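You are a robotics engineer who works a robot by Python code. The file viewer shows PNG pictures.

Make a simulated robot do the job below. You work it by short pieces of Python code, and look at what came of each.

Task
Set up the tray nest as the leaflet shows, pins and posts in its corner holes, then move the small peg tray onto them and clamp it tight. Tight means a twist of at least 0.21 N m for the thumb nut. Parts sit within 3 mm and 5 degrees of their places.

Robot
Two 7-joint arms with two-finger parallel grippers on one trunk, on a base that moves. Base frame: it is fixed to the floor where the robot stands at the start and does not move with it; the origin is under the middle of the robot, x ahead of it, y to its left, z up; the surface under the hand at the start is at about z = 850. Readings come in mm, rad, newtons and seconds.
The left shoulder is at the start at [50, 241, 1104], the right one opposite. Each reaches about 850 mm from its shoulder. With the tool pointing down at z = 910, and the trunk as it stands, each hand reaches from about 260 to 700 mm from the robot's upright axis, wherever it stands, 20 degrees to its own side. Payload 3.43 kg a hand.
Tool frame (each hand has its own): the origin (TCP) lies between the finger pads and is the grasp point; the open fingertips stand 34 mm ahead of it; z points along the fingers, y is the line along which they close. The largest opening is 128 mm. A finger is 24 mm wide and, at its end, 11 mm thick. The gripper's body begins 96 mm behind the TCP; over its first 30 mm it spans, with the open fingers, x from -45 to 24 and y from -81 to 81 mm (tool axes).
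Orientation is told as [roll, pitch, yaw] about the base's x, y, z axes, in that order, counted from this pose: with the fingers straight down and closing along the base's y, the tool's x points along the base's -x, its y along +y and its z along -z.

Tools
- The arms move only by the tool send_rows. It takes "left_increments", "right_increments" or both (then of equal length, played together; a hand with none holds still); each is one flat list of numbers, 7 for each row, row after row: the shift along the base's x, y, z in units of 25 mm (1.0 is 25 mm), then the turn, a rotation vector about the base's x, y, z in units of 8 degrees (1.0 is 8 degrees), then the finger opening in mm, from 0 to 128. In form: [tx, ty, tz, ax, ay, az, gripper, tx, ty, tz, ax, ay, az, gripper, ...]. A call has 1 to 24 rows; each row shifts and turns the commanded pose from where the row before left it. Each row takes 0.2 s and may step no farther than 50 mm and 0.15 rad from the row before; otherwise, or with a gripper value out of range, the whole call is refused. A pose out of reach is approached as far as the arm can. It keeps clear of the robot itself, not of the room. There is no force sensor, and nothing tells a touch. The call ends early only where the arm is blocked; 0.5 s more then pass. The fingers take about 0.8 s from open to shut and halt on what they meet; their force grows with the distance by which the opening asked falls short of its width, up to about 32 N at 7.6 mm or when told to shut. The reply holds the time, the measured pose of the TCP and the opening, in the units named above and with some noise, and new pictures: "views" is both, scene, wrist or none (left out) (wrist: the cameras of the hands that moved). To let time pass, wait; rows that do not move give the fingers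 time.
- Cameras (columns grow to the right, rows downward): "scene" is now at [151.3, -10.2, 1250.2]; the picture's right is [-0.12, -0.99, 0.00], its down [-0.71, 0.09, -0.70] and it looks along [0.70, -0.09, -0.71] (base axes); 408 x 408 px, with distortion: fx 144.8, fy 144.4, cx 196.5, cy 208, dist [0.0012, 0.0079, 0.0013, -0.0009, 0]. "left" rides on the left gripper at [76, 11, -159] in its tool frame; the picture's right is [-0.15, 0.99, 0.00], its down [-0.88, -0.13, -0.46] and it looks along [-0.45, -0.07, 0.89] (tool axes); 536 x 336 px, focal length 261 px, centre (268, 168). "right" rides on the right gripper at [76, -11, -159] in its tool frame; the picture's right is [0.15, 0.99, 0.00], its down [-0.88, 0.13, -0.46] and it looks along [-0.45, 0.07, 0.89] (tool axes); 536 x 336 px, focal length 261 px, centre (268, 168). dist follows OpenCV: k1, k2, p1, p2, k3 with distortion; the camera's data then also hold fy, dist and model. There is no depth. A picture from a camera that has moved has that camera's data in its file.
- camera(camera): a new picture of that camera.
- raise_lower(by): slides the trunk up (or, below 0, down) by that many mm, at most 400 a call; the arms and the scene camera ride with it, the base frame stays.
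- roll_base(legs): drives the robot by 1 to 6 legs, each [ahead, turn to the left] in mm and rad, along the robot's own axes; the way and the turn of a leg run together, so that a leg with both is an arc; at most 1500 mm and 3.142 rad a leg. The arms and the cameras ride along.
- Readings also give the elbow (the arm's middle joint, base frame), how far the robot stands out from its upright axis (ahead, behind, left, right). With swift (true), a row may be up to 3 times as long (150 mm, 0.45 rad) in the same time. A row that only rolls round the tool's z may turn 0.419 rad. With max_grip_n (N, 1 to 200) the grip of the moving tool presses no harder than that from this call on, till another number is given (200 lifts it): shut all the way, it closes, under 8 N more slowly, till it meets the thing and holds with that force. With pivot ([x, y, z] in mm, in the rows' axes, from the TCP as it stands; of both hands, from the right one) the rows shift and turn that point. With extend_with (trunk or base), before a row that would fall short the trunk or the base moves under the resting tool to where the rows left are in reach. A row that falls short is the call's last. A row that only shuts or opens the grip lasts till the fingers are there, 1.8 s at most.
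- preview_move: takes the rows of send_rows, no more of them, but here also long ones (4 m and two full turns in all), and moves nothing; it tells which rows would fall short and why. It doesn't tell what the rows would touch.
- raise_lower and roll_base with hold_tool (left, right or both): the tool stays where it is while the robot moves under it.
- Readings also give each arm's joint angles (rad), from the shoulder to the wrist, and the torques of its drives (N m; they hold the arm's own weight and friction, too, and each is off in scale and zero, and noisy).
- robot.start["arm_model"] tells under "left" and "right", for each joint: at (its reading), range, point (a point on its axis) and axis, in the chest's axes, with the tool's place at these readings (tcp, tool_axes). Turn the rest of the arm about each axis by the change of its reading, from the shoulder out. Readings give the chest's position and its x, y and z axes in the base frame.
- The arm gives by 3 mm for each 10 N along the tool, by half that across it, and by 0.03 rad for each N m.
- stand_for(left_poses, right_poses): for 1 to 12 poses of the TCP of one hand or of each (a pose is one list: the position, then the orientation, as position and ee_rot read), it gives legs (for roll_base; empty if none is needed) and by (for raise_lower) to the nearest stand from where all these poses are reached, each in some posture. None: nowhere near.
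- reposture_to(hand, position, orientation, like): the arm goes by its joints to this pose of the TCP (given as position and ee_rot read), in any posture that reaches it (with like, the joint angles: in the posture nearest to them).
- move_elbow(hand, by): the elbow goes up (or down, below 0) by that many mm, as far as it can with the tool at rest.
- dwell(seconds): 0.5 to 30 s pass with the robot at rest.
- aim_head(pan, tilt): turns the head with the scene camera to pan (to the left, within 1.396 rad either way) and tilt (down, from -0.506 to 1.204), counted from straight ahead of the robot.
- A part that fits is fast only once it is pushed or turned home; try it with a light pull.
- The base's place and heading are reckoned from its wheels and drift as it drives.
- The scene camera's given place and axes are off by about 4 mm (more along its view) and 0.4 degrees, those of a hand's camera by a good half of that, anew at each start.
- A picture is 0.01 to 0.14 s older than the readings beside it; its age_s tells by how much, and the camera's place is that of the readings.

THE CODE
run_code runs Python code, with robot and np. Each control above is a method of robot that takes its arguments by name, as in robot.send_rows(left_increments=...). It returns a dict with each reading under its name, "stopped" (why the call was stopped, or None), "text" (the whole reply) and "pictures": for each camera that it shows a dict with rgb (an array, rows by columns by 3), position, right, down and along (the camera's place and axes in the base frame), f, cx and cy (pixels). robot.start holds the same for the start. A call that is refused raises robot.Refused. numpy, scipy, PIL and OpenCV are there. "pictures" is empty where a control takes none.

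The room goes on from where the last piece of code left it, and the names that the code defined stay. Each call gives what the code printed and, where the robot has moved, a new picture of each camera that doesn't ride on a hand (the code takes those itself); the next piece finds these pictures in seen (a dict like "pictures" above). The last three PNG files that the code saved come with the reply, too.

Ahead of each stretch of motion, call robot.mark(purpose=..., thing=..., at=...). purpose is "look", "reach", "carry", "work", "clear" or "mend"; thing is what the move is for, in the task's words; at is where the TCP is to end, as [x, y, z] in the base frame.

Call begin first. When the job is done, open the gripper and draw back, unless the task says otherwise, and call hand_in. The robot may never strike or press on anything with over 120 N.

Request:
begin()

```text
The code runs in /workdir/runs/start0.
t: 0.0
left_position: [370.5, 30.1, 1120.7]
left_ee_rot: [0.0, -0.001, 0.001]
left_width: 127.7
left_joint angles: [1.944, 0.239, -1.192, 1.569, -1.169, 2.011, -1.649]
left_joint torques: [11.93, 1.72, 5.62, -0.95, 0.01, 0.27, -0.03]
left_elbow: [330.9, 296.7, 1223.1]
right_position: [363.6, -318.5, 1190.4]
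right_ee_rot: [0.0, -0.001, 0.0]
right_width: 128.0
right_joint angles: [-0.161, 2.409, 0.634, 1.585, -0.705, 1.824, -2.658]
right_joint torques: [7.16, 4.3, 3.47, -4.35, 0.06, 0.01, -0.12]
right_elbow: [106.4, -440.5, 1334.6]
trunk travel left (down, up): [-275.0, 126.0]
robot x, y, heading: [-2.5, 2.1, 0.0]
stands out: [416.0, 280.0, 362.0, 514.0]
chest position: [-0.1, 0.1, 1104.8]
chest axes: [[1.0, 0.0, 0.0], [0.0, 1.0, 0.0], [0.0, 0.0, 1.0]]
head pan, tilt: [-0.124, 0.791]
at 0 s; pictures: scene
```

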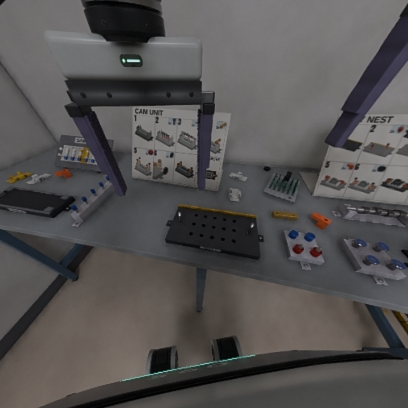

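```python
from PIL import Image
import cv2, json
def save(p, name, s=2, crop=None):
    im = p['rgb']
    if crop is not None:
        x0,y0,x1,y1 = crop
        im = im[y0:y1,x0:x1]
    im = cv2.resize(np.ascontiguousarray(im), None, fx=s, fy=s, interpolation=cv2.INTER_CUBIC)
    Image.fromarray(im).save(name)
print(robot.start.keys())
print(robot.start['arm_model'])
print(robot.start['text'])
P={}
for c in ['scene','left','right']:
    r = robot.camera(camera=c)
    P[c]=r['pictures'][c]
    print({k:v for k,v in P[c].items() if k!='rgb'})
    save(P[c], c+'.png', 3 if c=='scene' else 2)
```

```text
dict_keys(['stopped', 'text', 't', 'left_position', 'left_ee_rot', 'left_width', 'left_joint angles', 'left_joint torques', 'left_elbow', 'right_position', 'right_ee_rot', 'right_width', 'right_joint angles', 'right_joint torques', 'right_elbow', 'trunk travel left (down, up)', 'robot x, y, heading', 'stands out', 'chest position', 'chest axes', 'head pan, tilt', 'pictures', 'arm_model'])
{'left': {'at': [1.94395, 0.23911, -1.19189, 1.56905, -1.16937, 2.00992, -1.64986], 'range': [[-1.15192, 2.96706], [-0.40143, 2.56563], [-2.56563, 2.56563], [0.03491, 2.51327], [-2.86234, 2.86234], [-2.00713, 2.00713], [-3.00197, 3.00197]], 'point': [[50.0, 176.7, 0.0], [50.0, 241.1, 0.0], [134.1, 263.2, 32.9], [331.9, 296.5, 118.3], [356.8, 214.7, 166.2], [371.4, 30.6, 253.0], [371.4, 30.6, 198.0]], 'axis': [[0.0, -1.0, 0.0], [-0.3646, 0.0, 0.9312], [-0.9047, -0.2368, -0.3542], [0.4203, -0.3594, -0.8332], [-0.0716, 0.9022, -0.4253], [0.9969, 0.079, -0.0001], [0.0001, 0.0002, 1.0]], 'slides': [False, False, False, False, False, False, False], 'tcp': [371.4, 30.6, 17.0], 'tool_axes': [[-1.0, -0.0001, 0.0001], [-0.0001, 1.0, -0.0002], [-0.0001, -0.0002, -1.0]]}, 'right': {'at': [-0.16127, 2.40838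, 0.63443, 1.58511, -0.70476, 1.82474, -2.65849], 'range': [[-1.15192, 2.96706], [-0.40143, 2.56563], [-2.56563, 2.56563], [0.03491, 2.51327], [-2.86234, 2.86234], [-2.00713, 2.00713], [-3.00197, 3.00197]], 'point': [[50.0, -176.8, 0.0], [50.0, -241.2, 0.0], [61.1, -303.4, 68.2], [104.2, -439.8, 232.6], [189.1, -409.9, 271.5], [363.9, -318.1, 322.8], [363.9, -318.0, 267.8]], 'axis': [[0.0, -1.0, 0.0], [-0.987, 0.0, 0.1606], [0.1193, -0.6692, 0.7334], [-0.4984, 0.5985, 0.6272], [0.8569, 0.45, 0.2515], [-0.465, 0.8853, 0.0002], [0.0003, 0.0003, -1.0]], 'slides': [False, False, False, False, False, False, False], 'tcp': [363.9, -318.0, 86.8], 'tool_axes': [[-1.0, -0.0004, -0.0003], [-0.0004, 1.0, 0.0003], [0.0003, 0.0003, -1.0]]}}
t: 0.0
left_position: [370.5, 30.1, 1120.7]
left_ee_rot: [0.0, -0.001, 0.001]
left_width: 127.7
left_joint angles: [1.944, 0.239, -1.192, 1.569, -1.169, 2.011, -1.649]
left_joint torques: [11.93, 1.72, 5.62, -0.95, 0.01, 0.27, -0.03]
left_elbow: [330.9, 296.7, 1223.1]
right_position: [363.6, -318.5, 1190.4]
right_ee_rot: [0.0, -0.001, 0.0]
right_width: 128.0
right_joint angles: [-0.161, 2.409, 0.634, 1.585, -0.705, 1.824, -2.658]
right_joint torques: [7.16, 4.3, 3.47, -4.35, 0.06, 0.01, -0.12]
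right_elbow: [106.4, -440.5, 1334.6]
trunk travel left (down, up): [-275.0, 126.0]
robot x, y, heading: [-2.5, 2.1, 0.0]
stands out: [416.0, 280.0, 362.0, 514.0]
chest position: [-0.1, 0.1, 1104.8]
chest axes: [[1.0, 0.0, 0.0], [0.0, 1.0, 0.0], [0.0, 0.0, 1.0]]
head pan, tilt: [-0.124, 0.791]
{'position': array([ 151.3,  -10.2, 1250.2]), 'right': array([-0.1235, -0.9923,  0.    ]), 'down': array([-0.7053,  0.0878, -0.7034]), 'along': array([ 0.698 , -0.0869, -0.7108]), 'f': 144.8, 'cx': 196.5, 'cy': 208.0, 'fy': 144.4, 'dist': array([ 0.0012,  0.0079,  0.0013, -0.0009,  0.    ]), 'model': 'radial', 'age_s': 0.025}
{'position': array([ 295.2,   41.8, 1279.1]), 'right': array([0.1465, 0.9892, 0.001 ]), 'down': array([ 0.8807, -0.1309,  0.4552]), 'along': array([ 0.4504, -0.0658, -0.8904]), 'f': 261.1, 'cx': 268.0, 'cy': 168.0, 'age_s': 0.033}
{'position': array([ 286.9, -329.4, 1351. ]), 'right': array([-1.459e-01,  9.893e-01,  8.000e-04]), 'down': array([0.8807, 0.1296, 0.4556]), 'along': array([ 0.4506,  0.0671, -0.8902]), 'f': 261.1, 'cx': 268.0, 'cy': 168.0, 'age_s': 0.05}
at 0 s; pictures: scene.png, left.png, right.png
```

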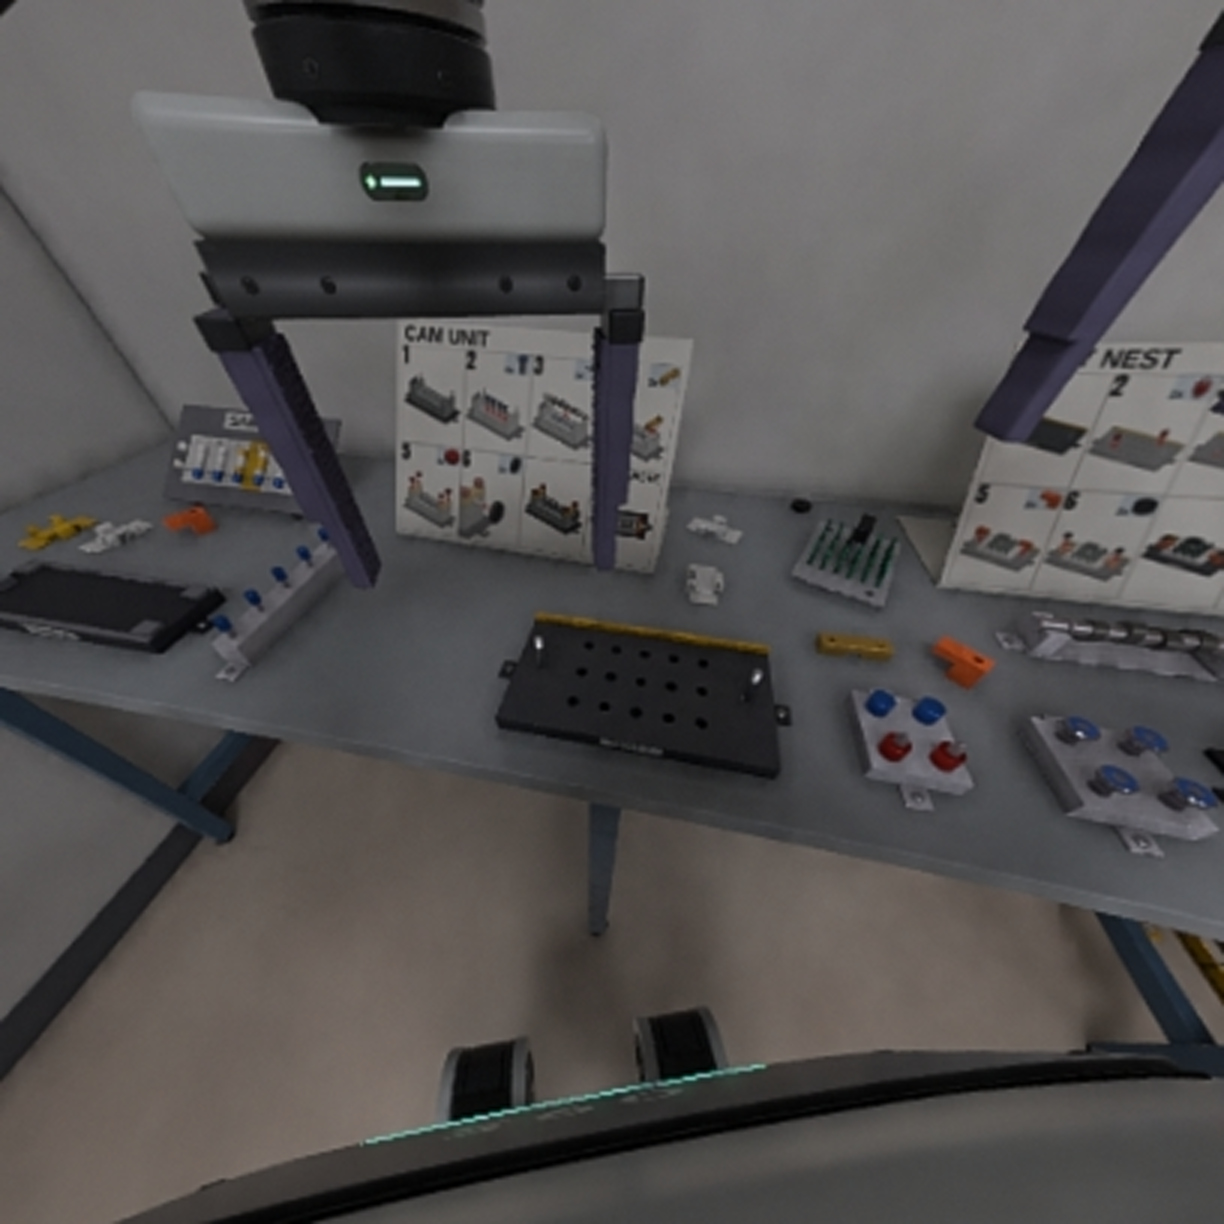

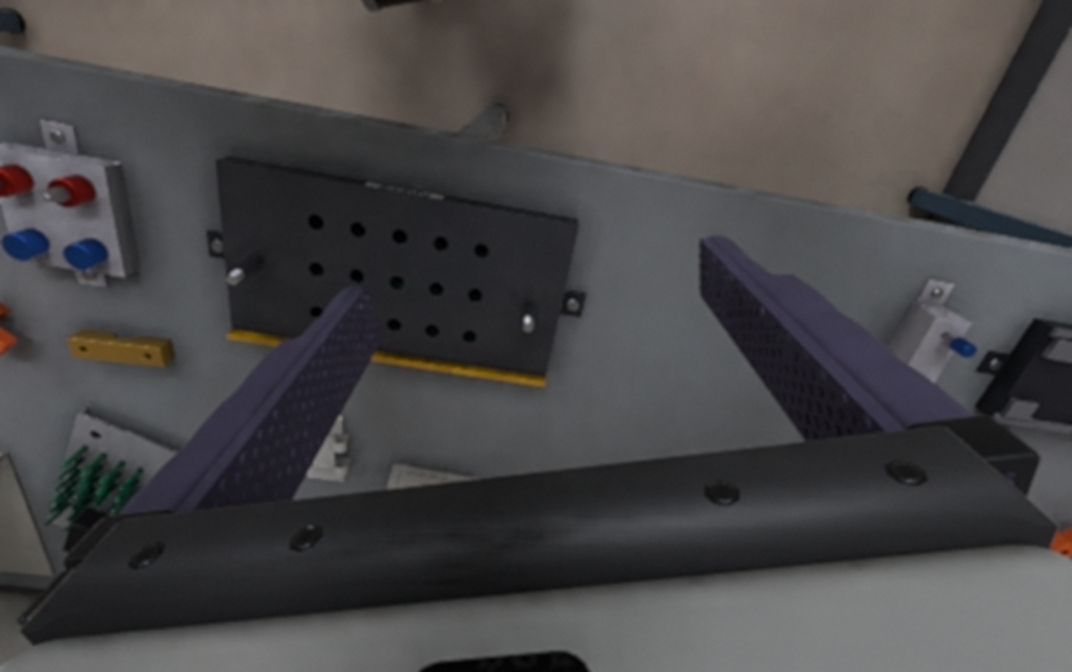

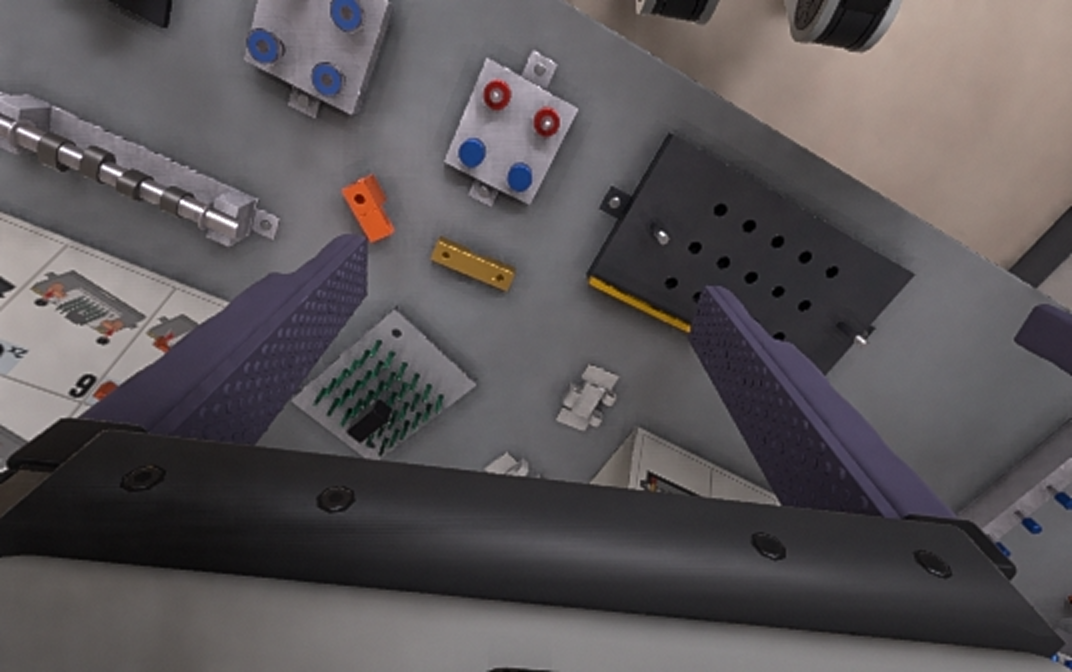

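```python
def ray(p,u,v):
    fx=p['f']; fy=p.get('fy',fx)
    if 'dist' in p:
        K=np.array([[fx,0,p['cx']],[0,fy,p['cy']],[0,0,1]])
        q=cv2.undistortPoints(np.array([[[u,v]]],float),K,np.array(p['dist']))[0,0]
    else:
        q=[(u-p['cx'])/fx,(v-p['cy'])/fy]
    d=np.array(p['along'])+q[0]*np.array(p['right'])+q[1]*np.array(p['down'])
    return np.array(p['position']),d/np.linalg.norm(d)
def onz(p,u,v,z):
    o,d=ray(p,u,v); return o+d*(z-o[2])/d[2]
def proj(p,X):
    X=np.atleast_2d(np.array(X,float))-p['position']
    c=np.stack([X@p['right'],X@p['down'],X@p['along']],1)
    fx=p['f']; fy=p.get('fy',fx)
    K=np.array([[fx,0,p['cx']],[0,fy,p['cy']],[0,0,1]])
    uv,_=cv2.projectPoints(c,np.zeros(3),np.zeros(3),K,np.array(p.get('dist',np.zeros(5)),float))
    return uv[:,0,:]
def tri(obs):
    A=np.zeros((3,3));b=np.zeros(3);R=[]
    for p,u,v in obs:
        o,d=ray(p,u,v);M=np.eye(3)-np.outer(d,d);A+=M;b+=M@o;R.append((o,M))
    X=np.linalg.solve(A,b)
    return X,[round(float(np.linalg.norm(M@(X-o))),2) for o,M in R]
np.set_printoptions(precision=2,suppress=True,linewidth=160)
S=P['scene']
for n,(u,v) in dict(leafBL=(940,586),leafCAM=(655,573),plateFL=(497,722),plateFR=(778,776),tray=(850,570),orangeL=(190,522),orangeR=(962,665),nut=(800,506),edge1=(0,686),edge2=(1224,935)).items():
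    print(n,onz(S,u/3-.33,v/3-.33,850))
robot.mark(purpose="look",thing="tray nest leaflet",at=[363.6,-318.5,1190.4])
r=robot.aim_head(pan=-0.85,tilt=0.6)
P['s1']=r['pictures']['scene']
save(P['s1'],'s1.png',3)
print(r['text'])
```

```text
leafBL [ 561.2  -561.81  850.  ]
leafCAM [ 639.72 -166.7   850.  ]
plateFL [412.64  57.09 850.  ]
plateFR [ 318.62 -213.12  850.  ]
tray [ 611.33 -455.47  850.  ]
orangeL [870.52 577.25 850.  ]
orangeR [ 424.26 -487.92  850.  ]
nut [ 795.43 -466.82  850.  ]
edge1 [531.87 602.86 850.  ]
edge2 [ 166.88 -484.85  850.  ]
t: 1.5
left_position: [370.5, 30.1, 1120.7]
left_ee_rot: [0.0, -0.001, 0.001]
left_width: 127.7
left_joint angles: [1.944, 0.239, -1.192, 1.569, -1.169, 2.011, -1.649]
left_joint torques: [12.12, 1.42, 5.9, -0.98, -0.05, 0.24, 0.03]
left_elbow: [330.9, 295.0, 1219.1]
right_position: [363.6, -318.5, 1190.4]
right_ee_rot: [0.0, -0.001, 0.0]
right_width: 128.0
right_joint angles: [-0.161, 2.409, 0.634, 1.585, -0.705, 1.824, -2.658]
right_joint torques: [7.04, 4.41, 3.29, -4.41, 0.1, 0.03, -0.09]
right_elbow: [106.4, -440.5, 1334.6]
trunk travel left (down, up): [-275.0, 126.0]
robot x, y, heading: [-2.5, 2.1, 0.0]
stands out: [416.0, 280.0, 362.0, 514.0]
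chest position: [-0.1, 0.1, 1104.8]
chest axes: [[1.0, 0.0, 0.0], [0.0, 1.0, 0.0], [0.0, 0.0, 1.0]]
head pan, tilt: [-0.848, 0.599]
at 1 s; pictures: scene, s1.png
```

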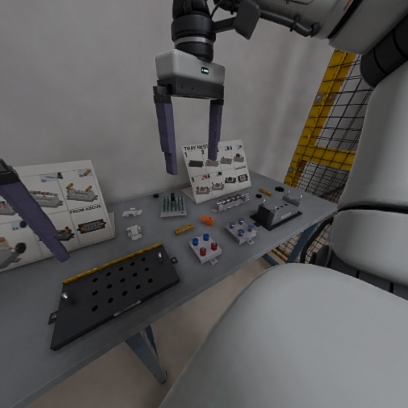

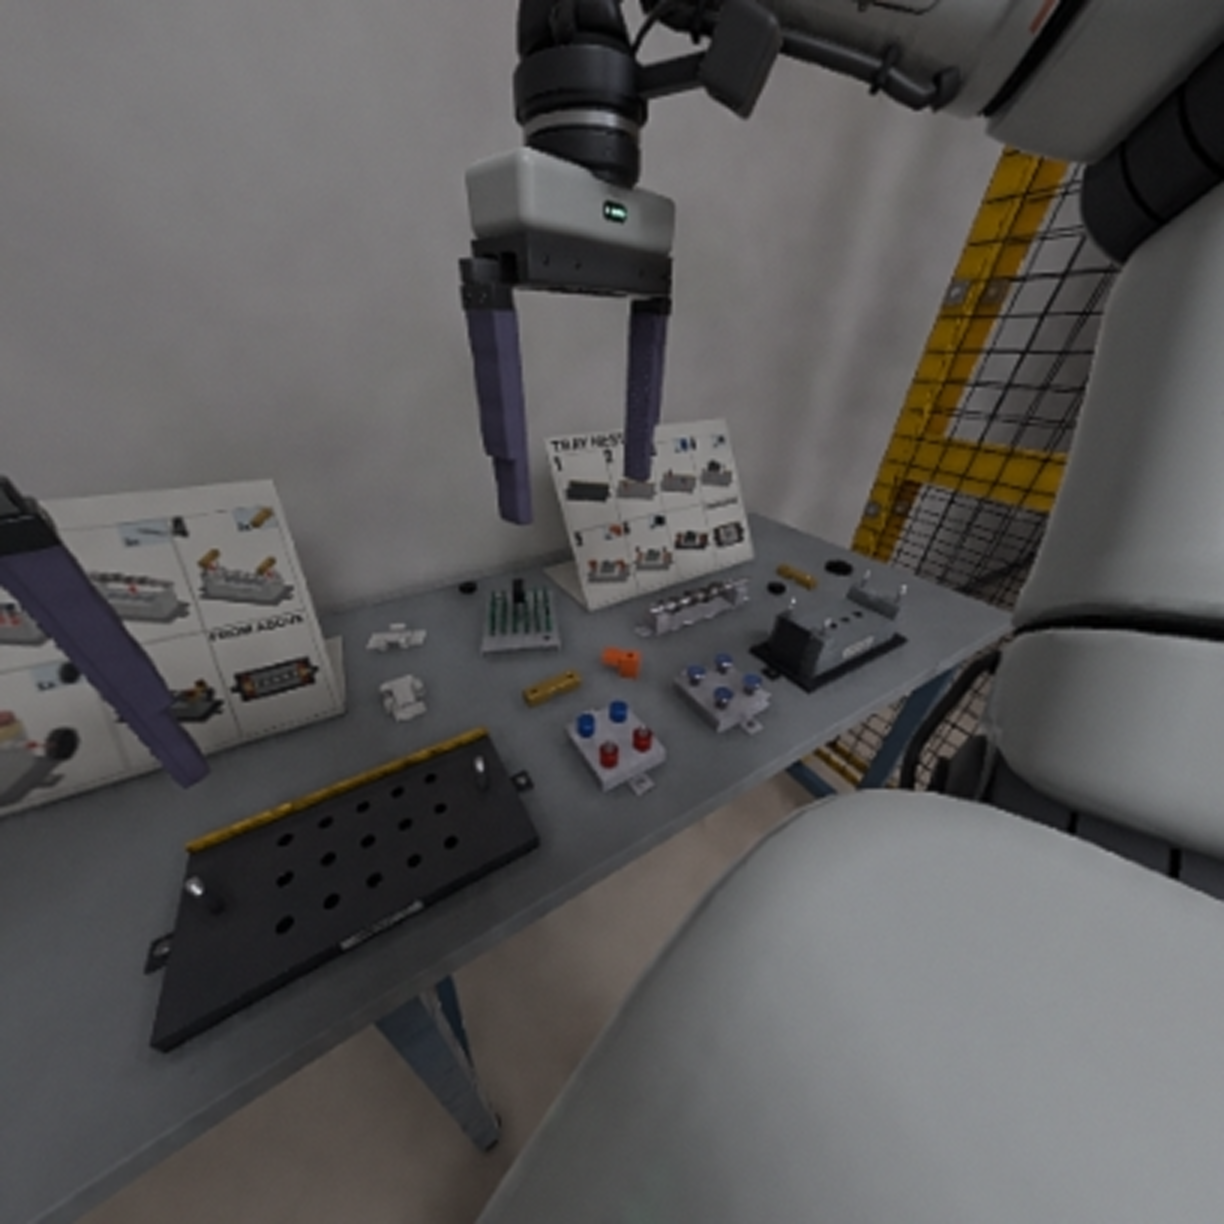

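```python
def avgcam(c,n=8):
    ps=[robot.camera(camera=c)['pictures'][c] for i in range(n)]
    p=dict(ps[-1]); p['rgb']=np.clip(np.mean([q['rgb'].astype(float) for q in ps],0)+.5,0,255).astype(np.uint8)
    return p
def bright(p,g=1.5):
    q=dict(p); q['rgb']=np.clip(p['rgb'].astype(float)*g,0,255).astype(np.uint8); return q
P['s1']=avgcam('scene')
save(bright(P['s1']),'a.png',10,(170,130,290,230))
save(bright(P['scene']),'b.png',9,(280,100,408,230))
S=P['s1']
for n,(u,v) in dict(leafBL=(588,611),leafBR=(755,559),nutA=(467,587),nutB=(776,588),big=(838,567),brass=(797,575),tray=(520,640),orange=(622,664),edgeR=(1010,622),edge1=(60,1200),back=(755,513)).items():
    print(n,onz(S,u/3-.33,v/3-.33,850))
```

```text
leafBL [ 564.89 -555.52  850.  ]
leafBR [ 431.61 -956.78  850.  ]
nutA [ 800.15 -465.01  850.  ]
nutB [ 345.97 -860.06  850.  ]
big [  283.37 -1035.99   850.  ]
brass [ 335.14 -941.87  850.  ]
tray [ 589.3  -417.39  850.  ]
orange [ 427.82 -478.21  850.  ]
edgeR [    0.13 -1007.77   850.  ]
edge1 [376.07 105.   850.  ]
back [  554.59 -1233.52   850.  ]
at 1 s; pictures: a.png, b.png
```

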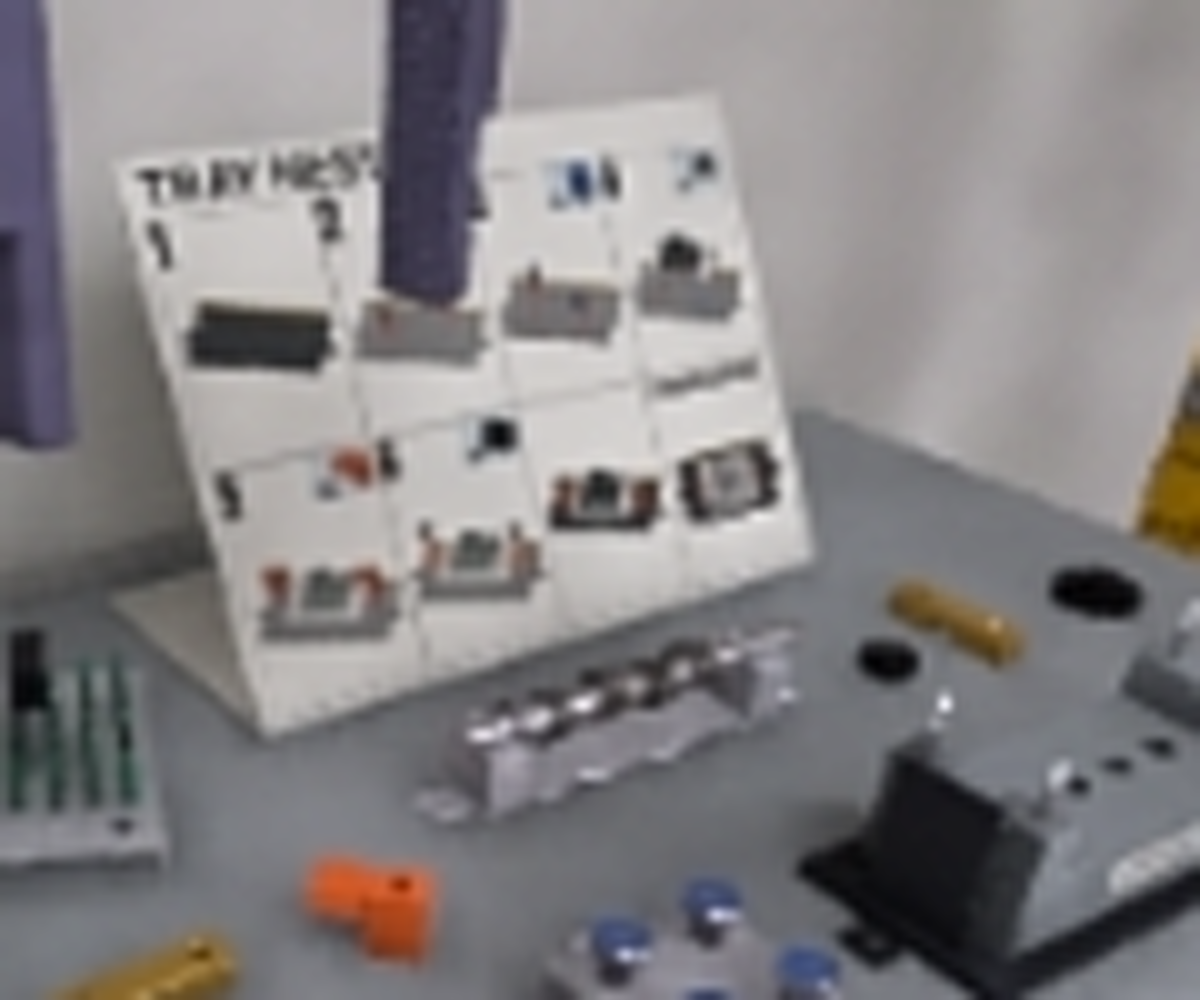

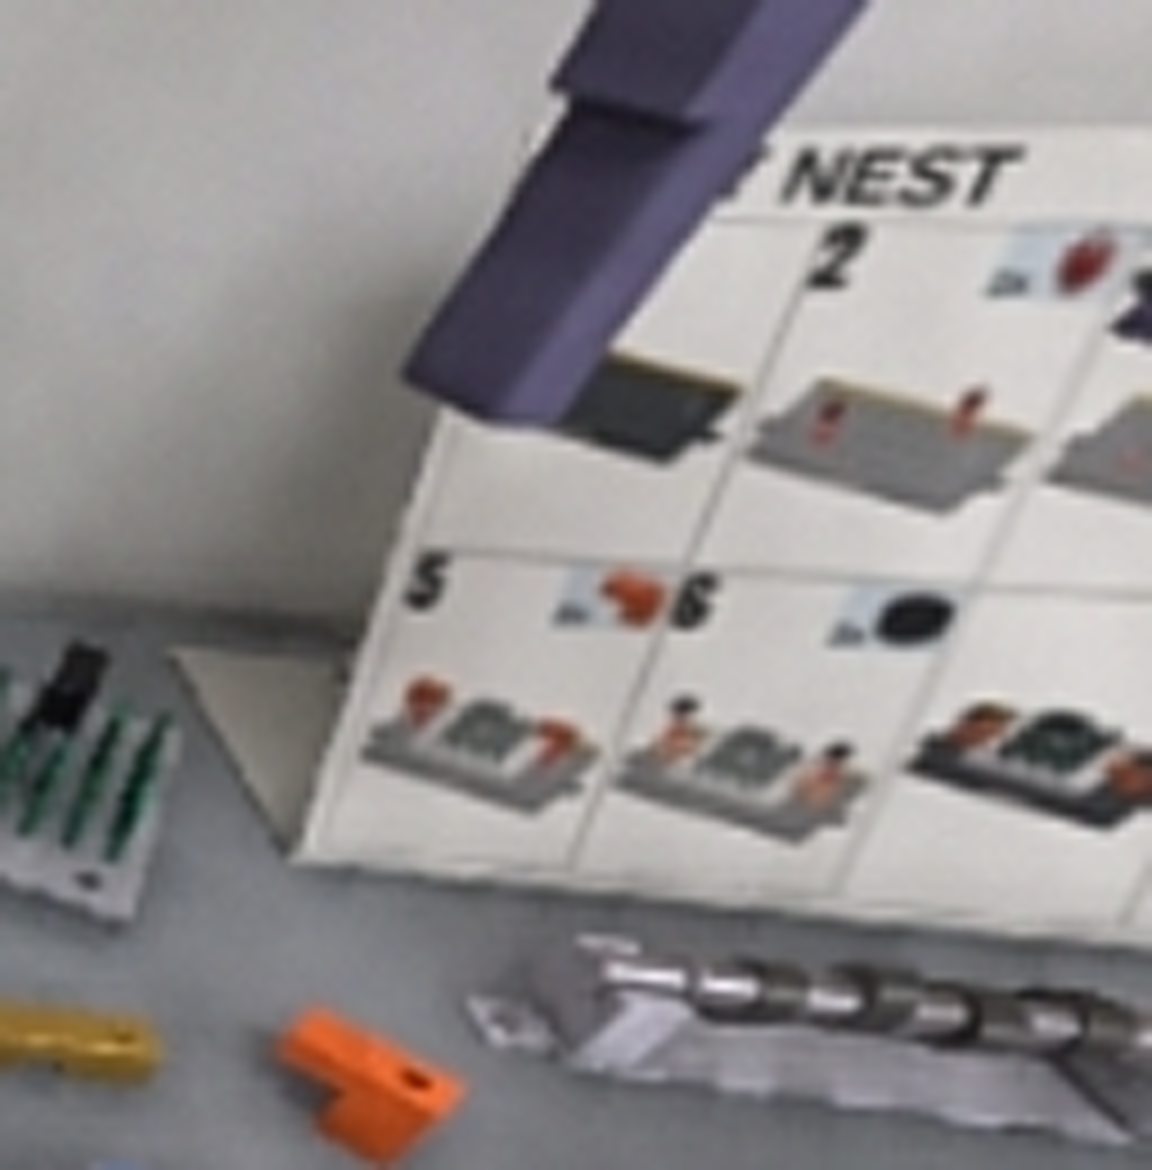

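```python
robot.mark(purpose="look",thing="second clamp and the left end of the bench",at=[370.5,30.1,1120.7])
r=robot.aim_head(pan=0.75,tilt=0.6)
P['s2']=avgcam('scene')
save(bright(P['s2']),'s2.png',3)
save(bright(P['s2']),'a.png',7,(110,130,290,260))
```

```text
at 4 s; pictures: scene, s2.png, a.png
```

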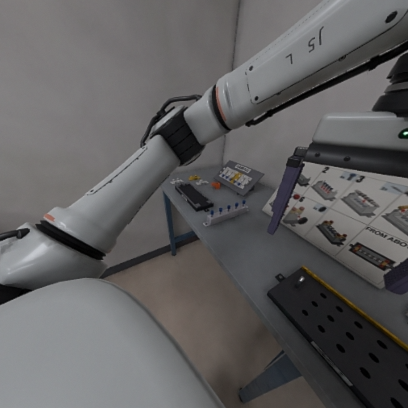

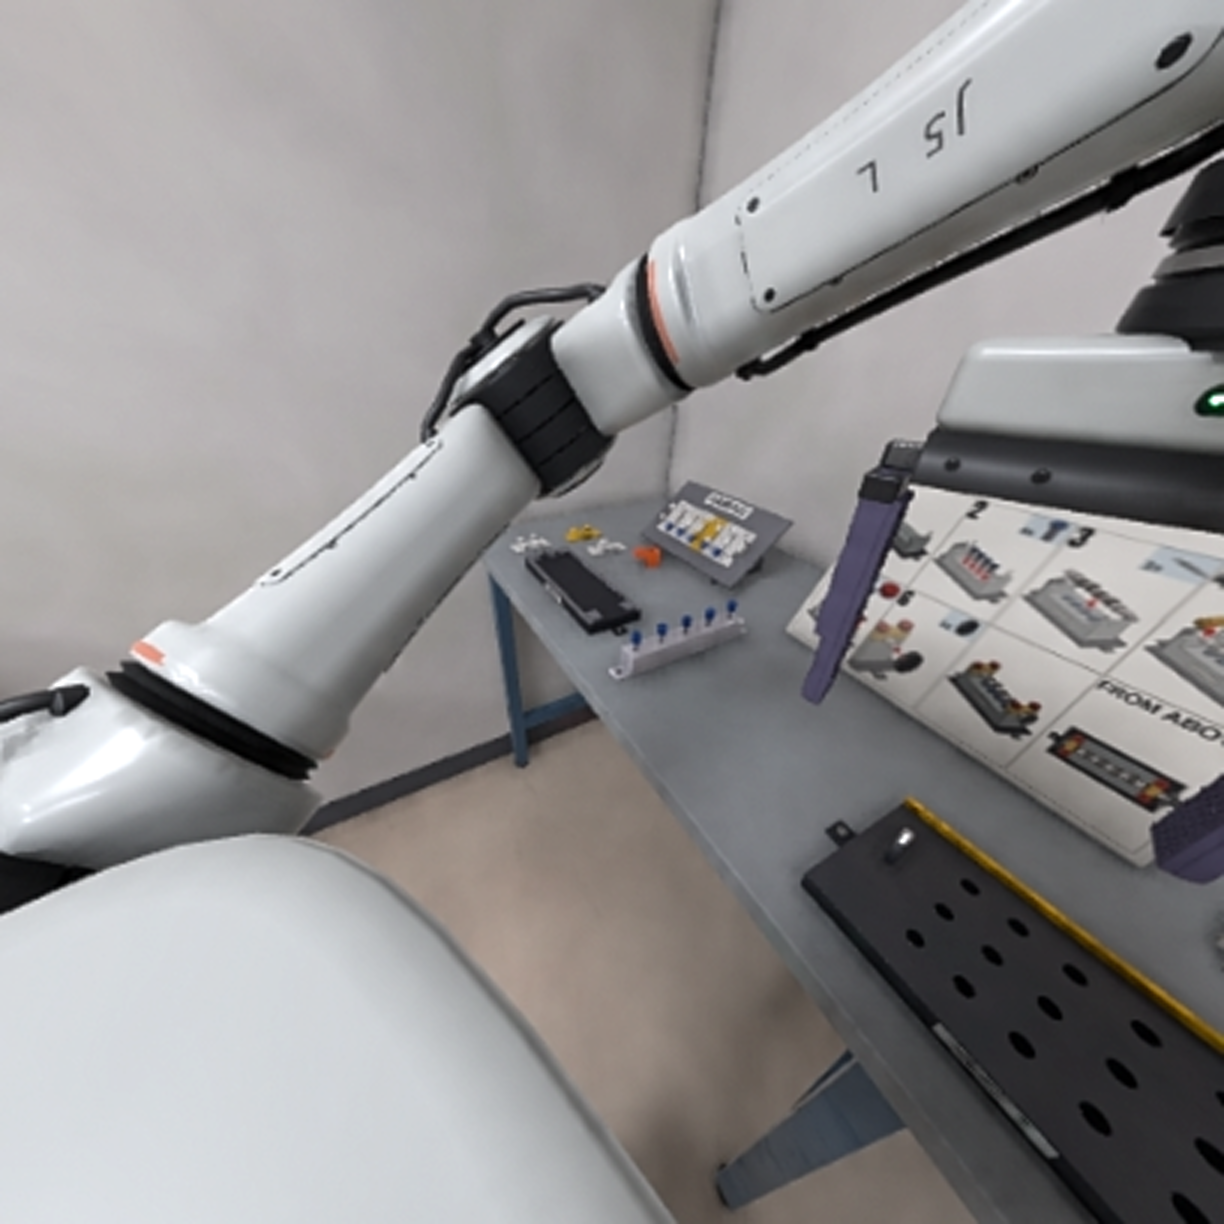

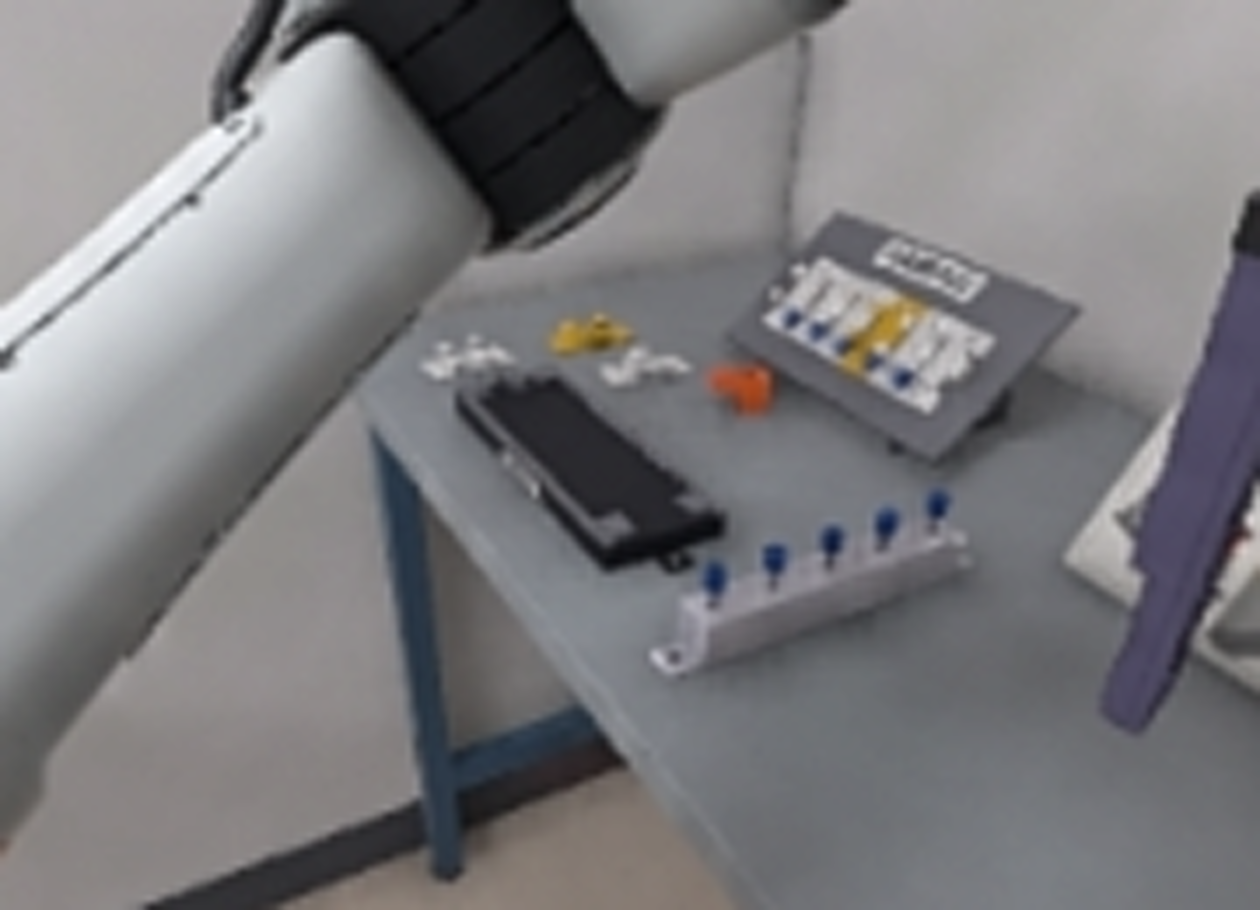

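```python
def ortho(p,z,x0,x1,y0,y1,s=1.0,grid=50,g=1.4):
    # picture: up = +x, left = +y
    xs=np.arange(x1,x0,-1/s); ys=np.arange(y1,y0,-1/s)
    X,Y=np.meshgrid(xs,ys,indexing='ij')
    W=np.stack([X.ravel(),Y.ravel(),np.full(X.size,z)],1)
    D=W-p['position']
    c=np.stack([D@p['right'],D@p['down'],D@p['along']],1)
    a=c[:,0]/c[:,2]; b=c[:,1]/c[:,2]
    if 'dist' in p:
        k1,k2,p1,p2,k3=p['dist']; r2=a*a+b*b; k=1+k1*r2+k2*r2*r2+k3*r2**3
        a,b=a*k+2*p1*a*b+p2*(r2+2*a*a), b*k+p1*(r2+2*b*b)+2*p2*a*b
    u=a*p['f']+p['cx']; v=b*p.get('fy',p['f'])+p['cy']
    u[c[:,2]<1]=-9
    im=cv2.remap(np.ascontiguousarray(p['rgb']),u.reshape(X.shape).astype(np.float32),v.reshape(X.shape).astype(np.float32),cv2.INTER_CUBIC)
    im=np.clip(im.astype(float)*g,0,255).astype(np.uint8)
    if grid:
        ov=im.copy()
        for x in np.arange(np.ceil(x0/grid)*grid,x1,grid):
            i=int(round((x1-x)*s)); cv2.line(ov,(0,i),(im.shape[1],i),(0,255,255),1); cv2.putText(im,str(int(x)),(2,i-2),0,.4,(255,255,0),1);cv2.putText(ov,str(int(x)),(2,i-2),0,.4,(255,255,0),1)
        for y in np.arange(np.ceil(y0/grid)*grid,y1,grid):
            j=int(round((y1-y)*s)); cv2.line(ov,(j,0),(j,im.shape[0]),(0,255,255),1); cv2.putText(im,str(int(y)),(j+2,12),0,.4,(255,255,0),1); cv2.putText(ov,str(int(y)),(j+2,12),0,.4,(255,255,0),1)
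        im=cv2.addWeighted(im,.7,ov,.3,0)
    return im
def sv(im,n): Image.fromarray(im).save(n)
sv(ortho(P['scene'],850,-100,1200,-1200,1000,.6,100),'a.png')
sv(ortho(P['s1'],850,-100,1200,-1300,300,.8,100),'b.png')
P['right']=avgcam('right');P['left']=avgcam('left')
sv(ortho(P['right'],850,200,750,-750,100,1.6,50),'c.png')
```

```text
at 4 s; pictures: a.png, b.png, c.png
```

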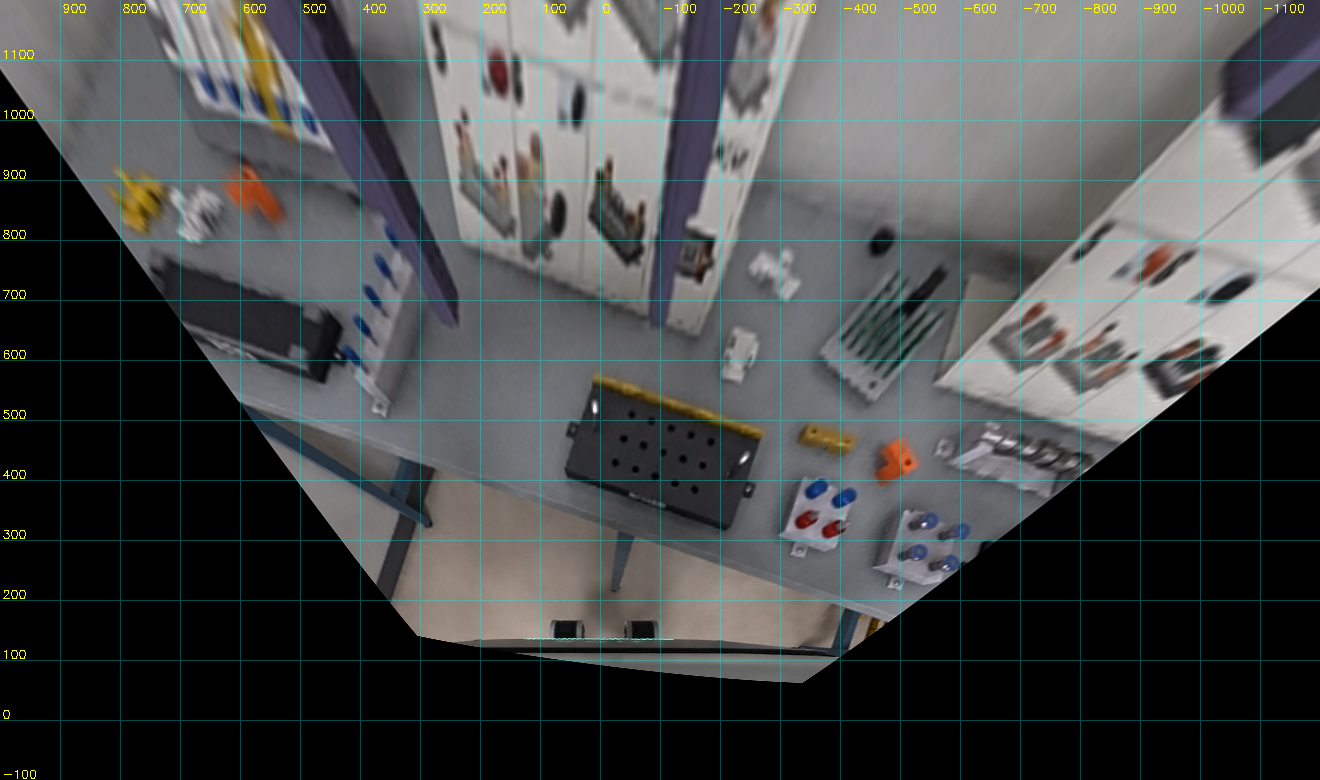

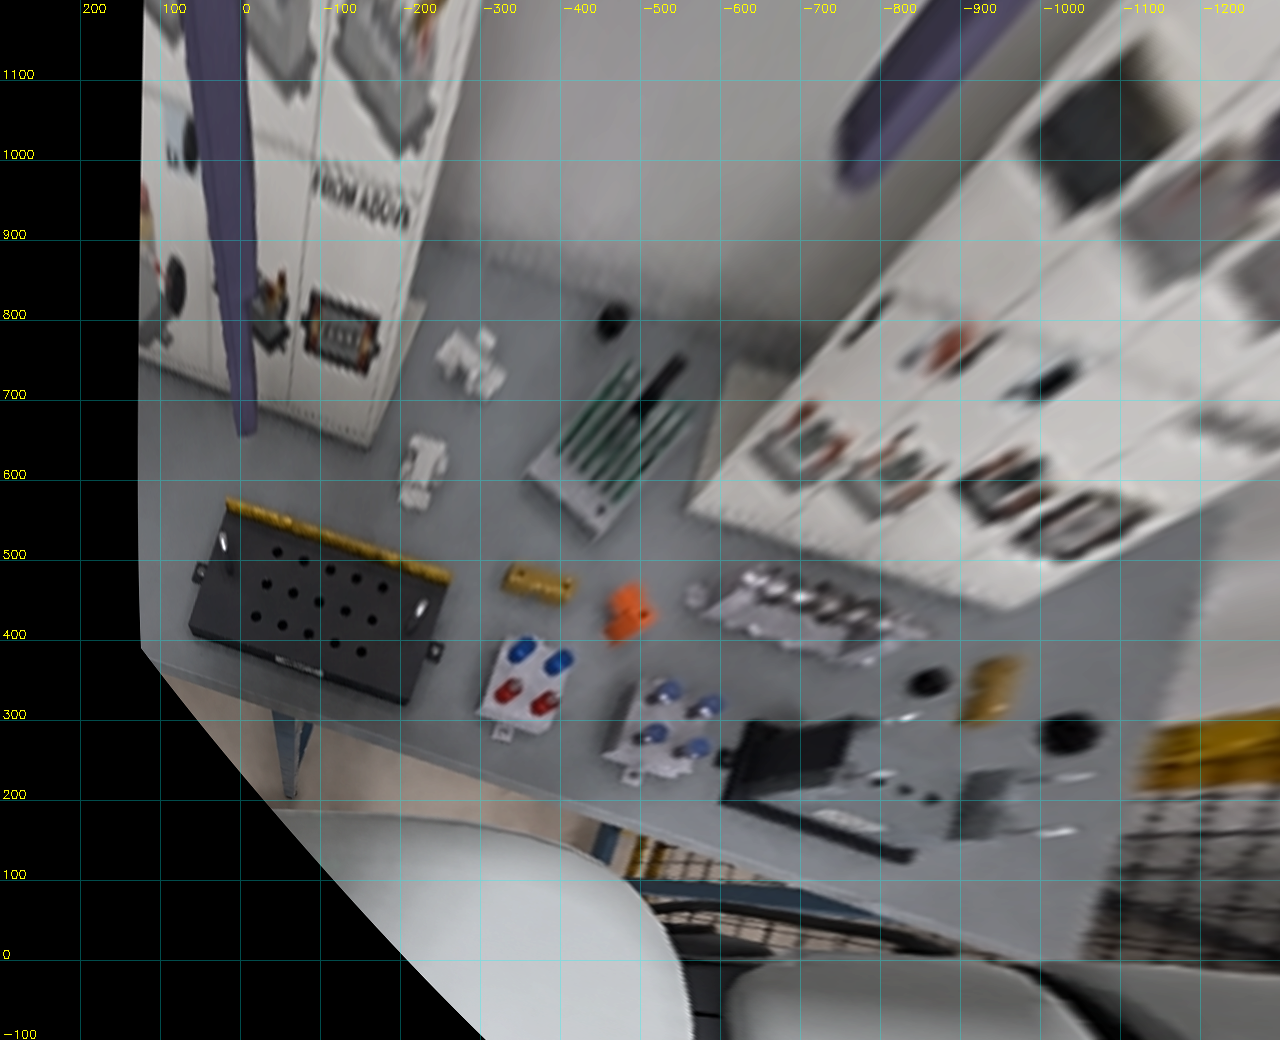

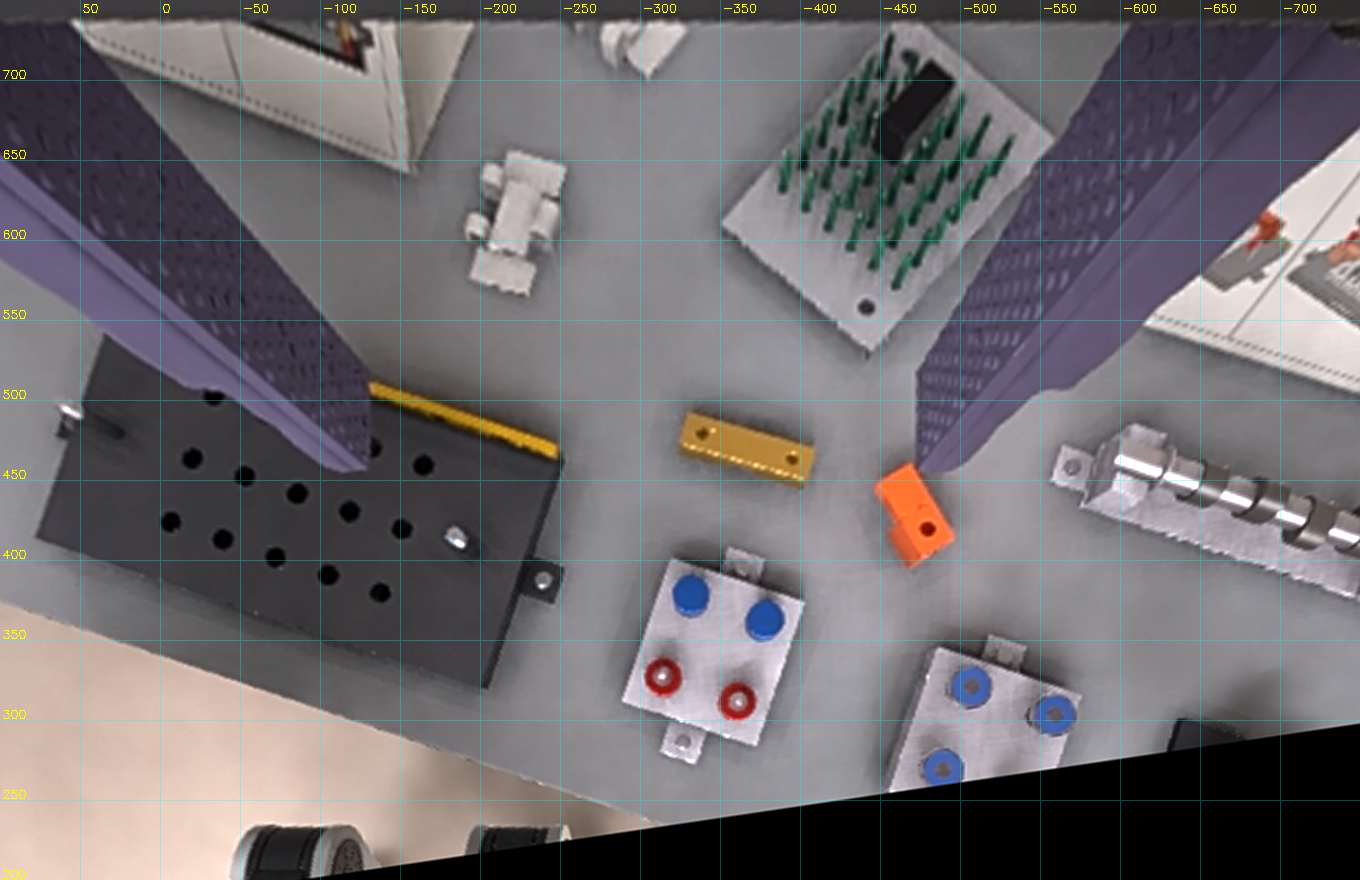

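```python
from scipy.spatial.transform import Rotation as Rot, Slerp
from scipy.optimize import least_squares
R0=np.diag([-1.,1,-1])
def RR(rpy): return Rot.from_euler('xyz',rpy).as_matrix()@R0
def rpy_of(R): return Rot.from_matrix(R@R0).as_euler('xyz')
def Rz(a): return Rot.from_rotvec([0,0,np.radians(a)]).as_matrix()
def Ry(a): return Rot.from_rotvec([0,np.radians(a),0]).as_matrix()
def Rx(a): return Rot.from_rotvec([np.radians(a),0,0]).as_matrix()
def ori(yaw,fwd=0,side=0): return Rz(yaw)@Ry(-fwd)@Rx(side)@R0   # fwd>0: fingers lean away from the camera side
ST={'r':robot.start}
def pose(h,r=None):
    r=r or ST['r']; return np.array(r[h+'_position'],float),RR(r[h+'_ee_rot'])
CMD={h:list(pose(h))+[128.] for h in ('left','right')}
def mkrows(h,wps,start=None,step=45.,rstep=0.14):
    # wps: list of (pos,R,grip[,nrows or dict]) ; straight segments
    p,R,g=start or CMD[h]; rows=[]
    for w in wps:
        p1=np.array(w[0],float) if w[0] is not None else p
        R1=w[1] if w[1] is not None else R
        g1=w[2] if w[2] is not None else g
        rv=Rot.from_matrix(R1@R.T).as_rotvec()
        n=max(1,int(np.ceil(np.linalg.norm(p1-p)/step-1e-6)),int(np.ceil(np.linalg.norm(rv)/rstep-1e-6)))
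        if len(w)>3: n=max(n,w[3])
        for i in range(n):
            rows.append(list((p1-p)/n/25)+list(np.degrees(rv)/n/8)+[float(g1)])
        p,R,g=p1,R1,g1
    return rows,[p,R,g]
def flat(rows): return [float(x) for r in rows for x in r]
def show(r,hs=('left','right')):
    print('t',r['t'],'stopped',r['stopped'],'base',r['robot x, y, heading'],'chest',r['chest position'])
    for h in hs:
        p,R=pose(h,r)
        print(h,'pos',p,'rot',np.degrees(r[h+'_ee_rot']),'w',r[h+'_width'],'| err',p-CMD[h][0],np.degrees(Rot.from_matrix(R@CMD[h][1].T).as_rotvec()))
        print('   q',r[h+'_joint angles'],'tq',r[h+'_joint torques'],'elb',r[h+'_elbow'])
def prev(h,wps,**k):
    rows,e=mkrows(h,wps,**k)
    r=robot.preview_move(**{h+'_increments':flat(rows)})
    print(len(rows),'rows:',r['text']); return r
def applyrows(c,rows):
    p,R,g=c
    for w in rows:
        p=p+np.array(w[:3])*25; R=Rot.from_rotvec(np.radians(np.array(w[3:6])*8)).as_matrix()@R; g=w[6]
    return [p,R,g]
def sendrows(d,quiet=False,**kw):
    n=max(len(v) for v in d.values())
    for h in d:
        g=d[h][-1][6] if len(d[h]) else CMD[h][2]
        d[h]=list(d[h])+[[0,0,0,0,0,0,g]]*(n-len(d[h]))
    for i in range(0,n,24):
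        r=robot.send_rows(**{h+'_increments':flat(d[h][i:i+24]) for h in d},**kw)
        ST['r']=r
        for h in d: CMD[h]=applyrows(CMD[h],d[h][i:i+24])
        if r['stopped']:
            print('STOPPED',r['text']); break
    if not quiet: show(r,tuple(d))
    return r
def go(h,wps,step=45.,rstep=0.14,quiet=False,**kw):
    rows,e=mkrows(h,wps,step=step,rstep=rstep)
    return sendrows({h:rows},quiet=quiet,**kw)
def sync(h,r=None):
    p,R=pose(h,r); CMD[h][0]=p; CMD[h][1]=R
# leaflet geometry
S=P['s1']
BL=onz(S,170+263/10-.45,130+738/10-.45,850); BR=onz(S,170+815/10-.45,130+562/10-.45,850)
e=(BR-BL)/np.linalg.norm(BR-BL)
def onplane(p,u,v,X0,n):
    o,d=ray(p,u,v); return o+d*((X0-o)@n)/(d@n)
TL=onplane(S,170+11.2-.45,130+16.3-.45,BL,e); TR=onplane(S,170+71.7-.45,130+9.2-.45,BR,e)
print(BL,BR,TL,TR,np.linalg.norm(BR-BL),np.linalg.norm(TL-BL),np.linalg.norm(TR-BR),np.degrees(np.arctan2(e[1],e[0])))
def campose(h,p,R):
    s=1 if h=='left' else -1
    q0=P[h]; p0,Rr=pose(h,robot.start)
    T=R@Rr.T
    return dict(position=p+T@(q0['position']-p0),right=T@q0['right'],down=T@q0['down'],along=T@q0['along'],f=q0['f'],cx=q0['cx'],cy=q0['cy'])
for pos,R in [((430,-700,1075),ori(-18,45)),((400,-690,1080),ori(-18,42)),((420,-700,1060),ori(-18,50))]:
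    c=campose('right',np.array(pos,float),R)
    print(pos,c['position'],proj(c,[BL,BR,TL,TR]).round().tolist())
    prev('right',[(pos,R,128)])
```

```text
[ 564.07 -556.06  850.  ] [ 434.66 -959.19  850.  ] [ 705.18 -601.36 1114.41] [  578.52 -1005.38  1113.88] 423.39724194129735 303.1156298642797 304.0723837207834 -107.79747311394362
(430, -700, 1075) [ 267.1  -658.53 1134.49] [[415.0, 38.0], [77.0, -19.0], [366.0, 251.0], [78.0, 218.0]]
9 rows: right hand would fall short: row 8, 9 (row 8: joint 7 at its end (1 is at the shoulder); short by 12.0 mm and 0.017 rad; another posture of the arm reaches the last pose; with extend_with the robot looks for a place from which the rows are in reach)
(400, -690, 1080) [ 240.28 -649.57 1148.19] [[395.0, 62.0], [95.0, 14.0], [357.0, 256.0], [88.0, 226.0]]
9 rows: right hand would fall short: row 8, 9 (row 8: joint 7 at its end (1 is at the shoulder); short by 10.0 mm and 0.017 rad; another posture of the arm reaches the last pose; with extend_with the robot looks for a place from which the rows are in reach)
(420, -700, 1060) [ 252.78 -657.13 1104.65] [[422.0, 38.0], [73.0, -21.0], [363.0, 247.0], [87.0, 215.0]]
10 rows: right hand would fall short: row 9, 10 (row 9: joint 1, 7 at its end (1 is at the shoulder); short by 21.0 mm and 0.052 rad; another posture of the arm reaches the last pose; with extend_with the robot looks for a place from which the rows are in reach)
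at 4 s; pictures: scene
```

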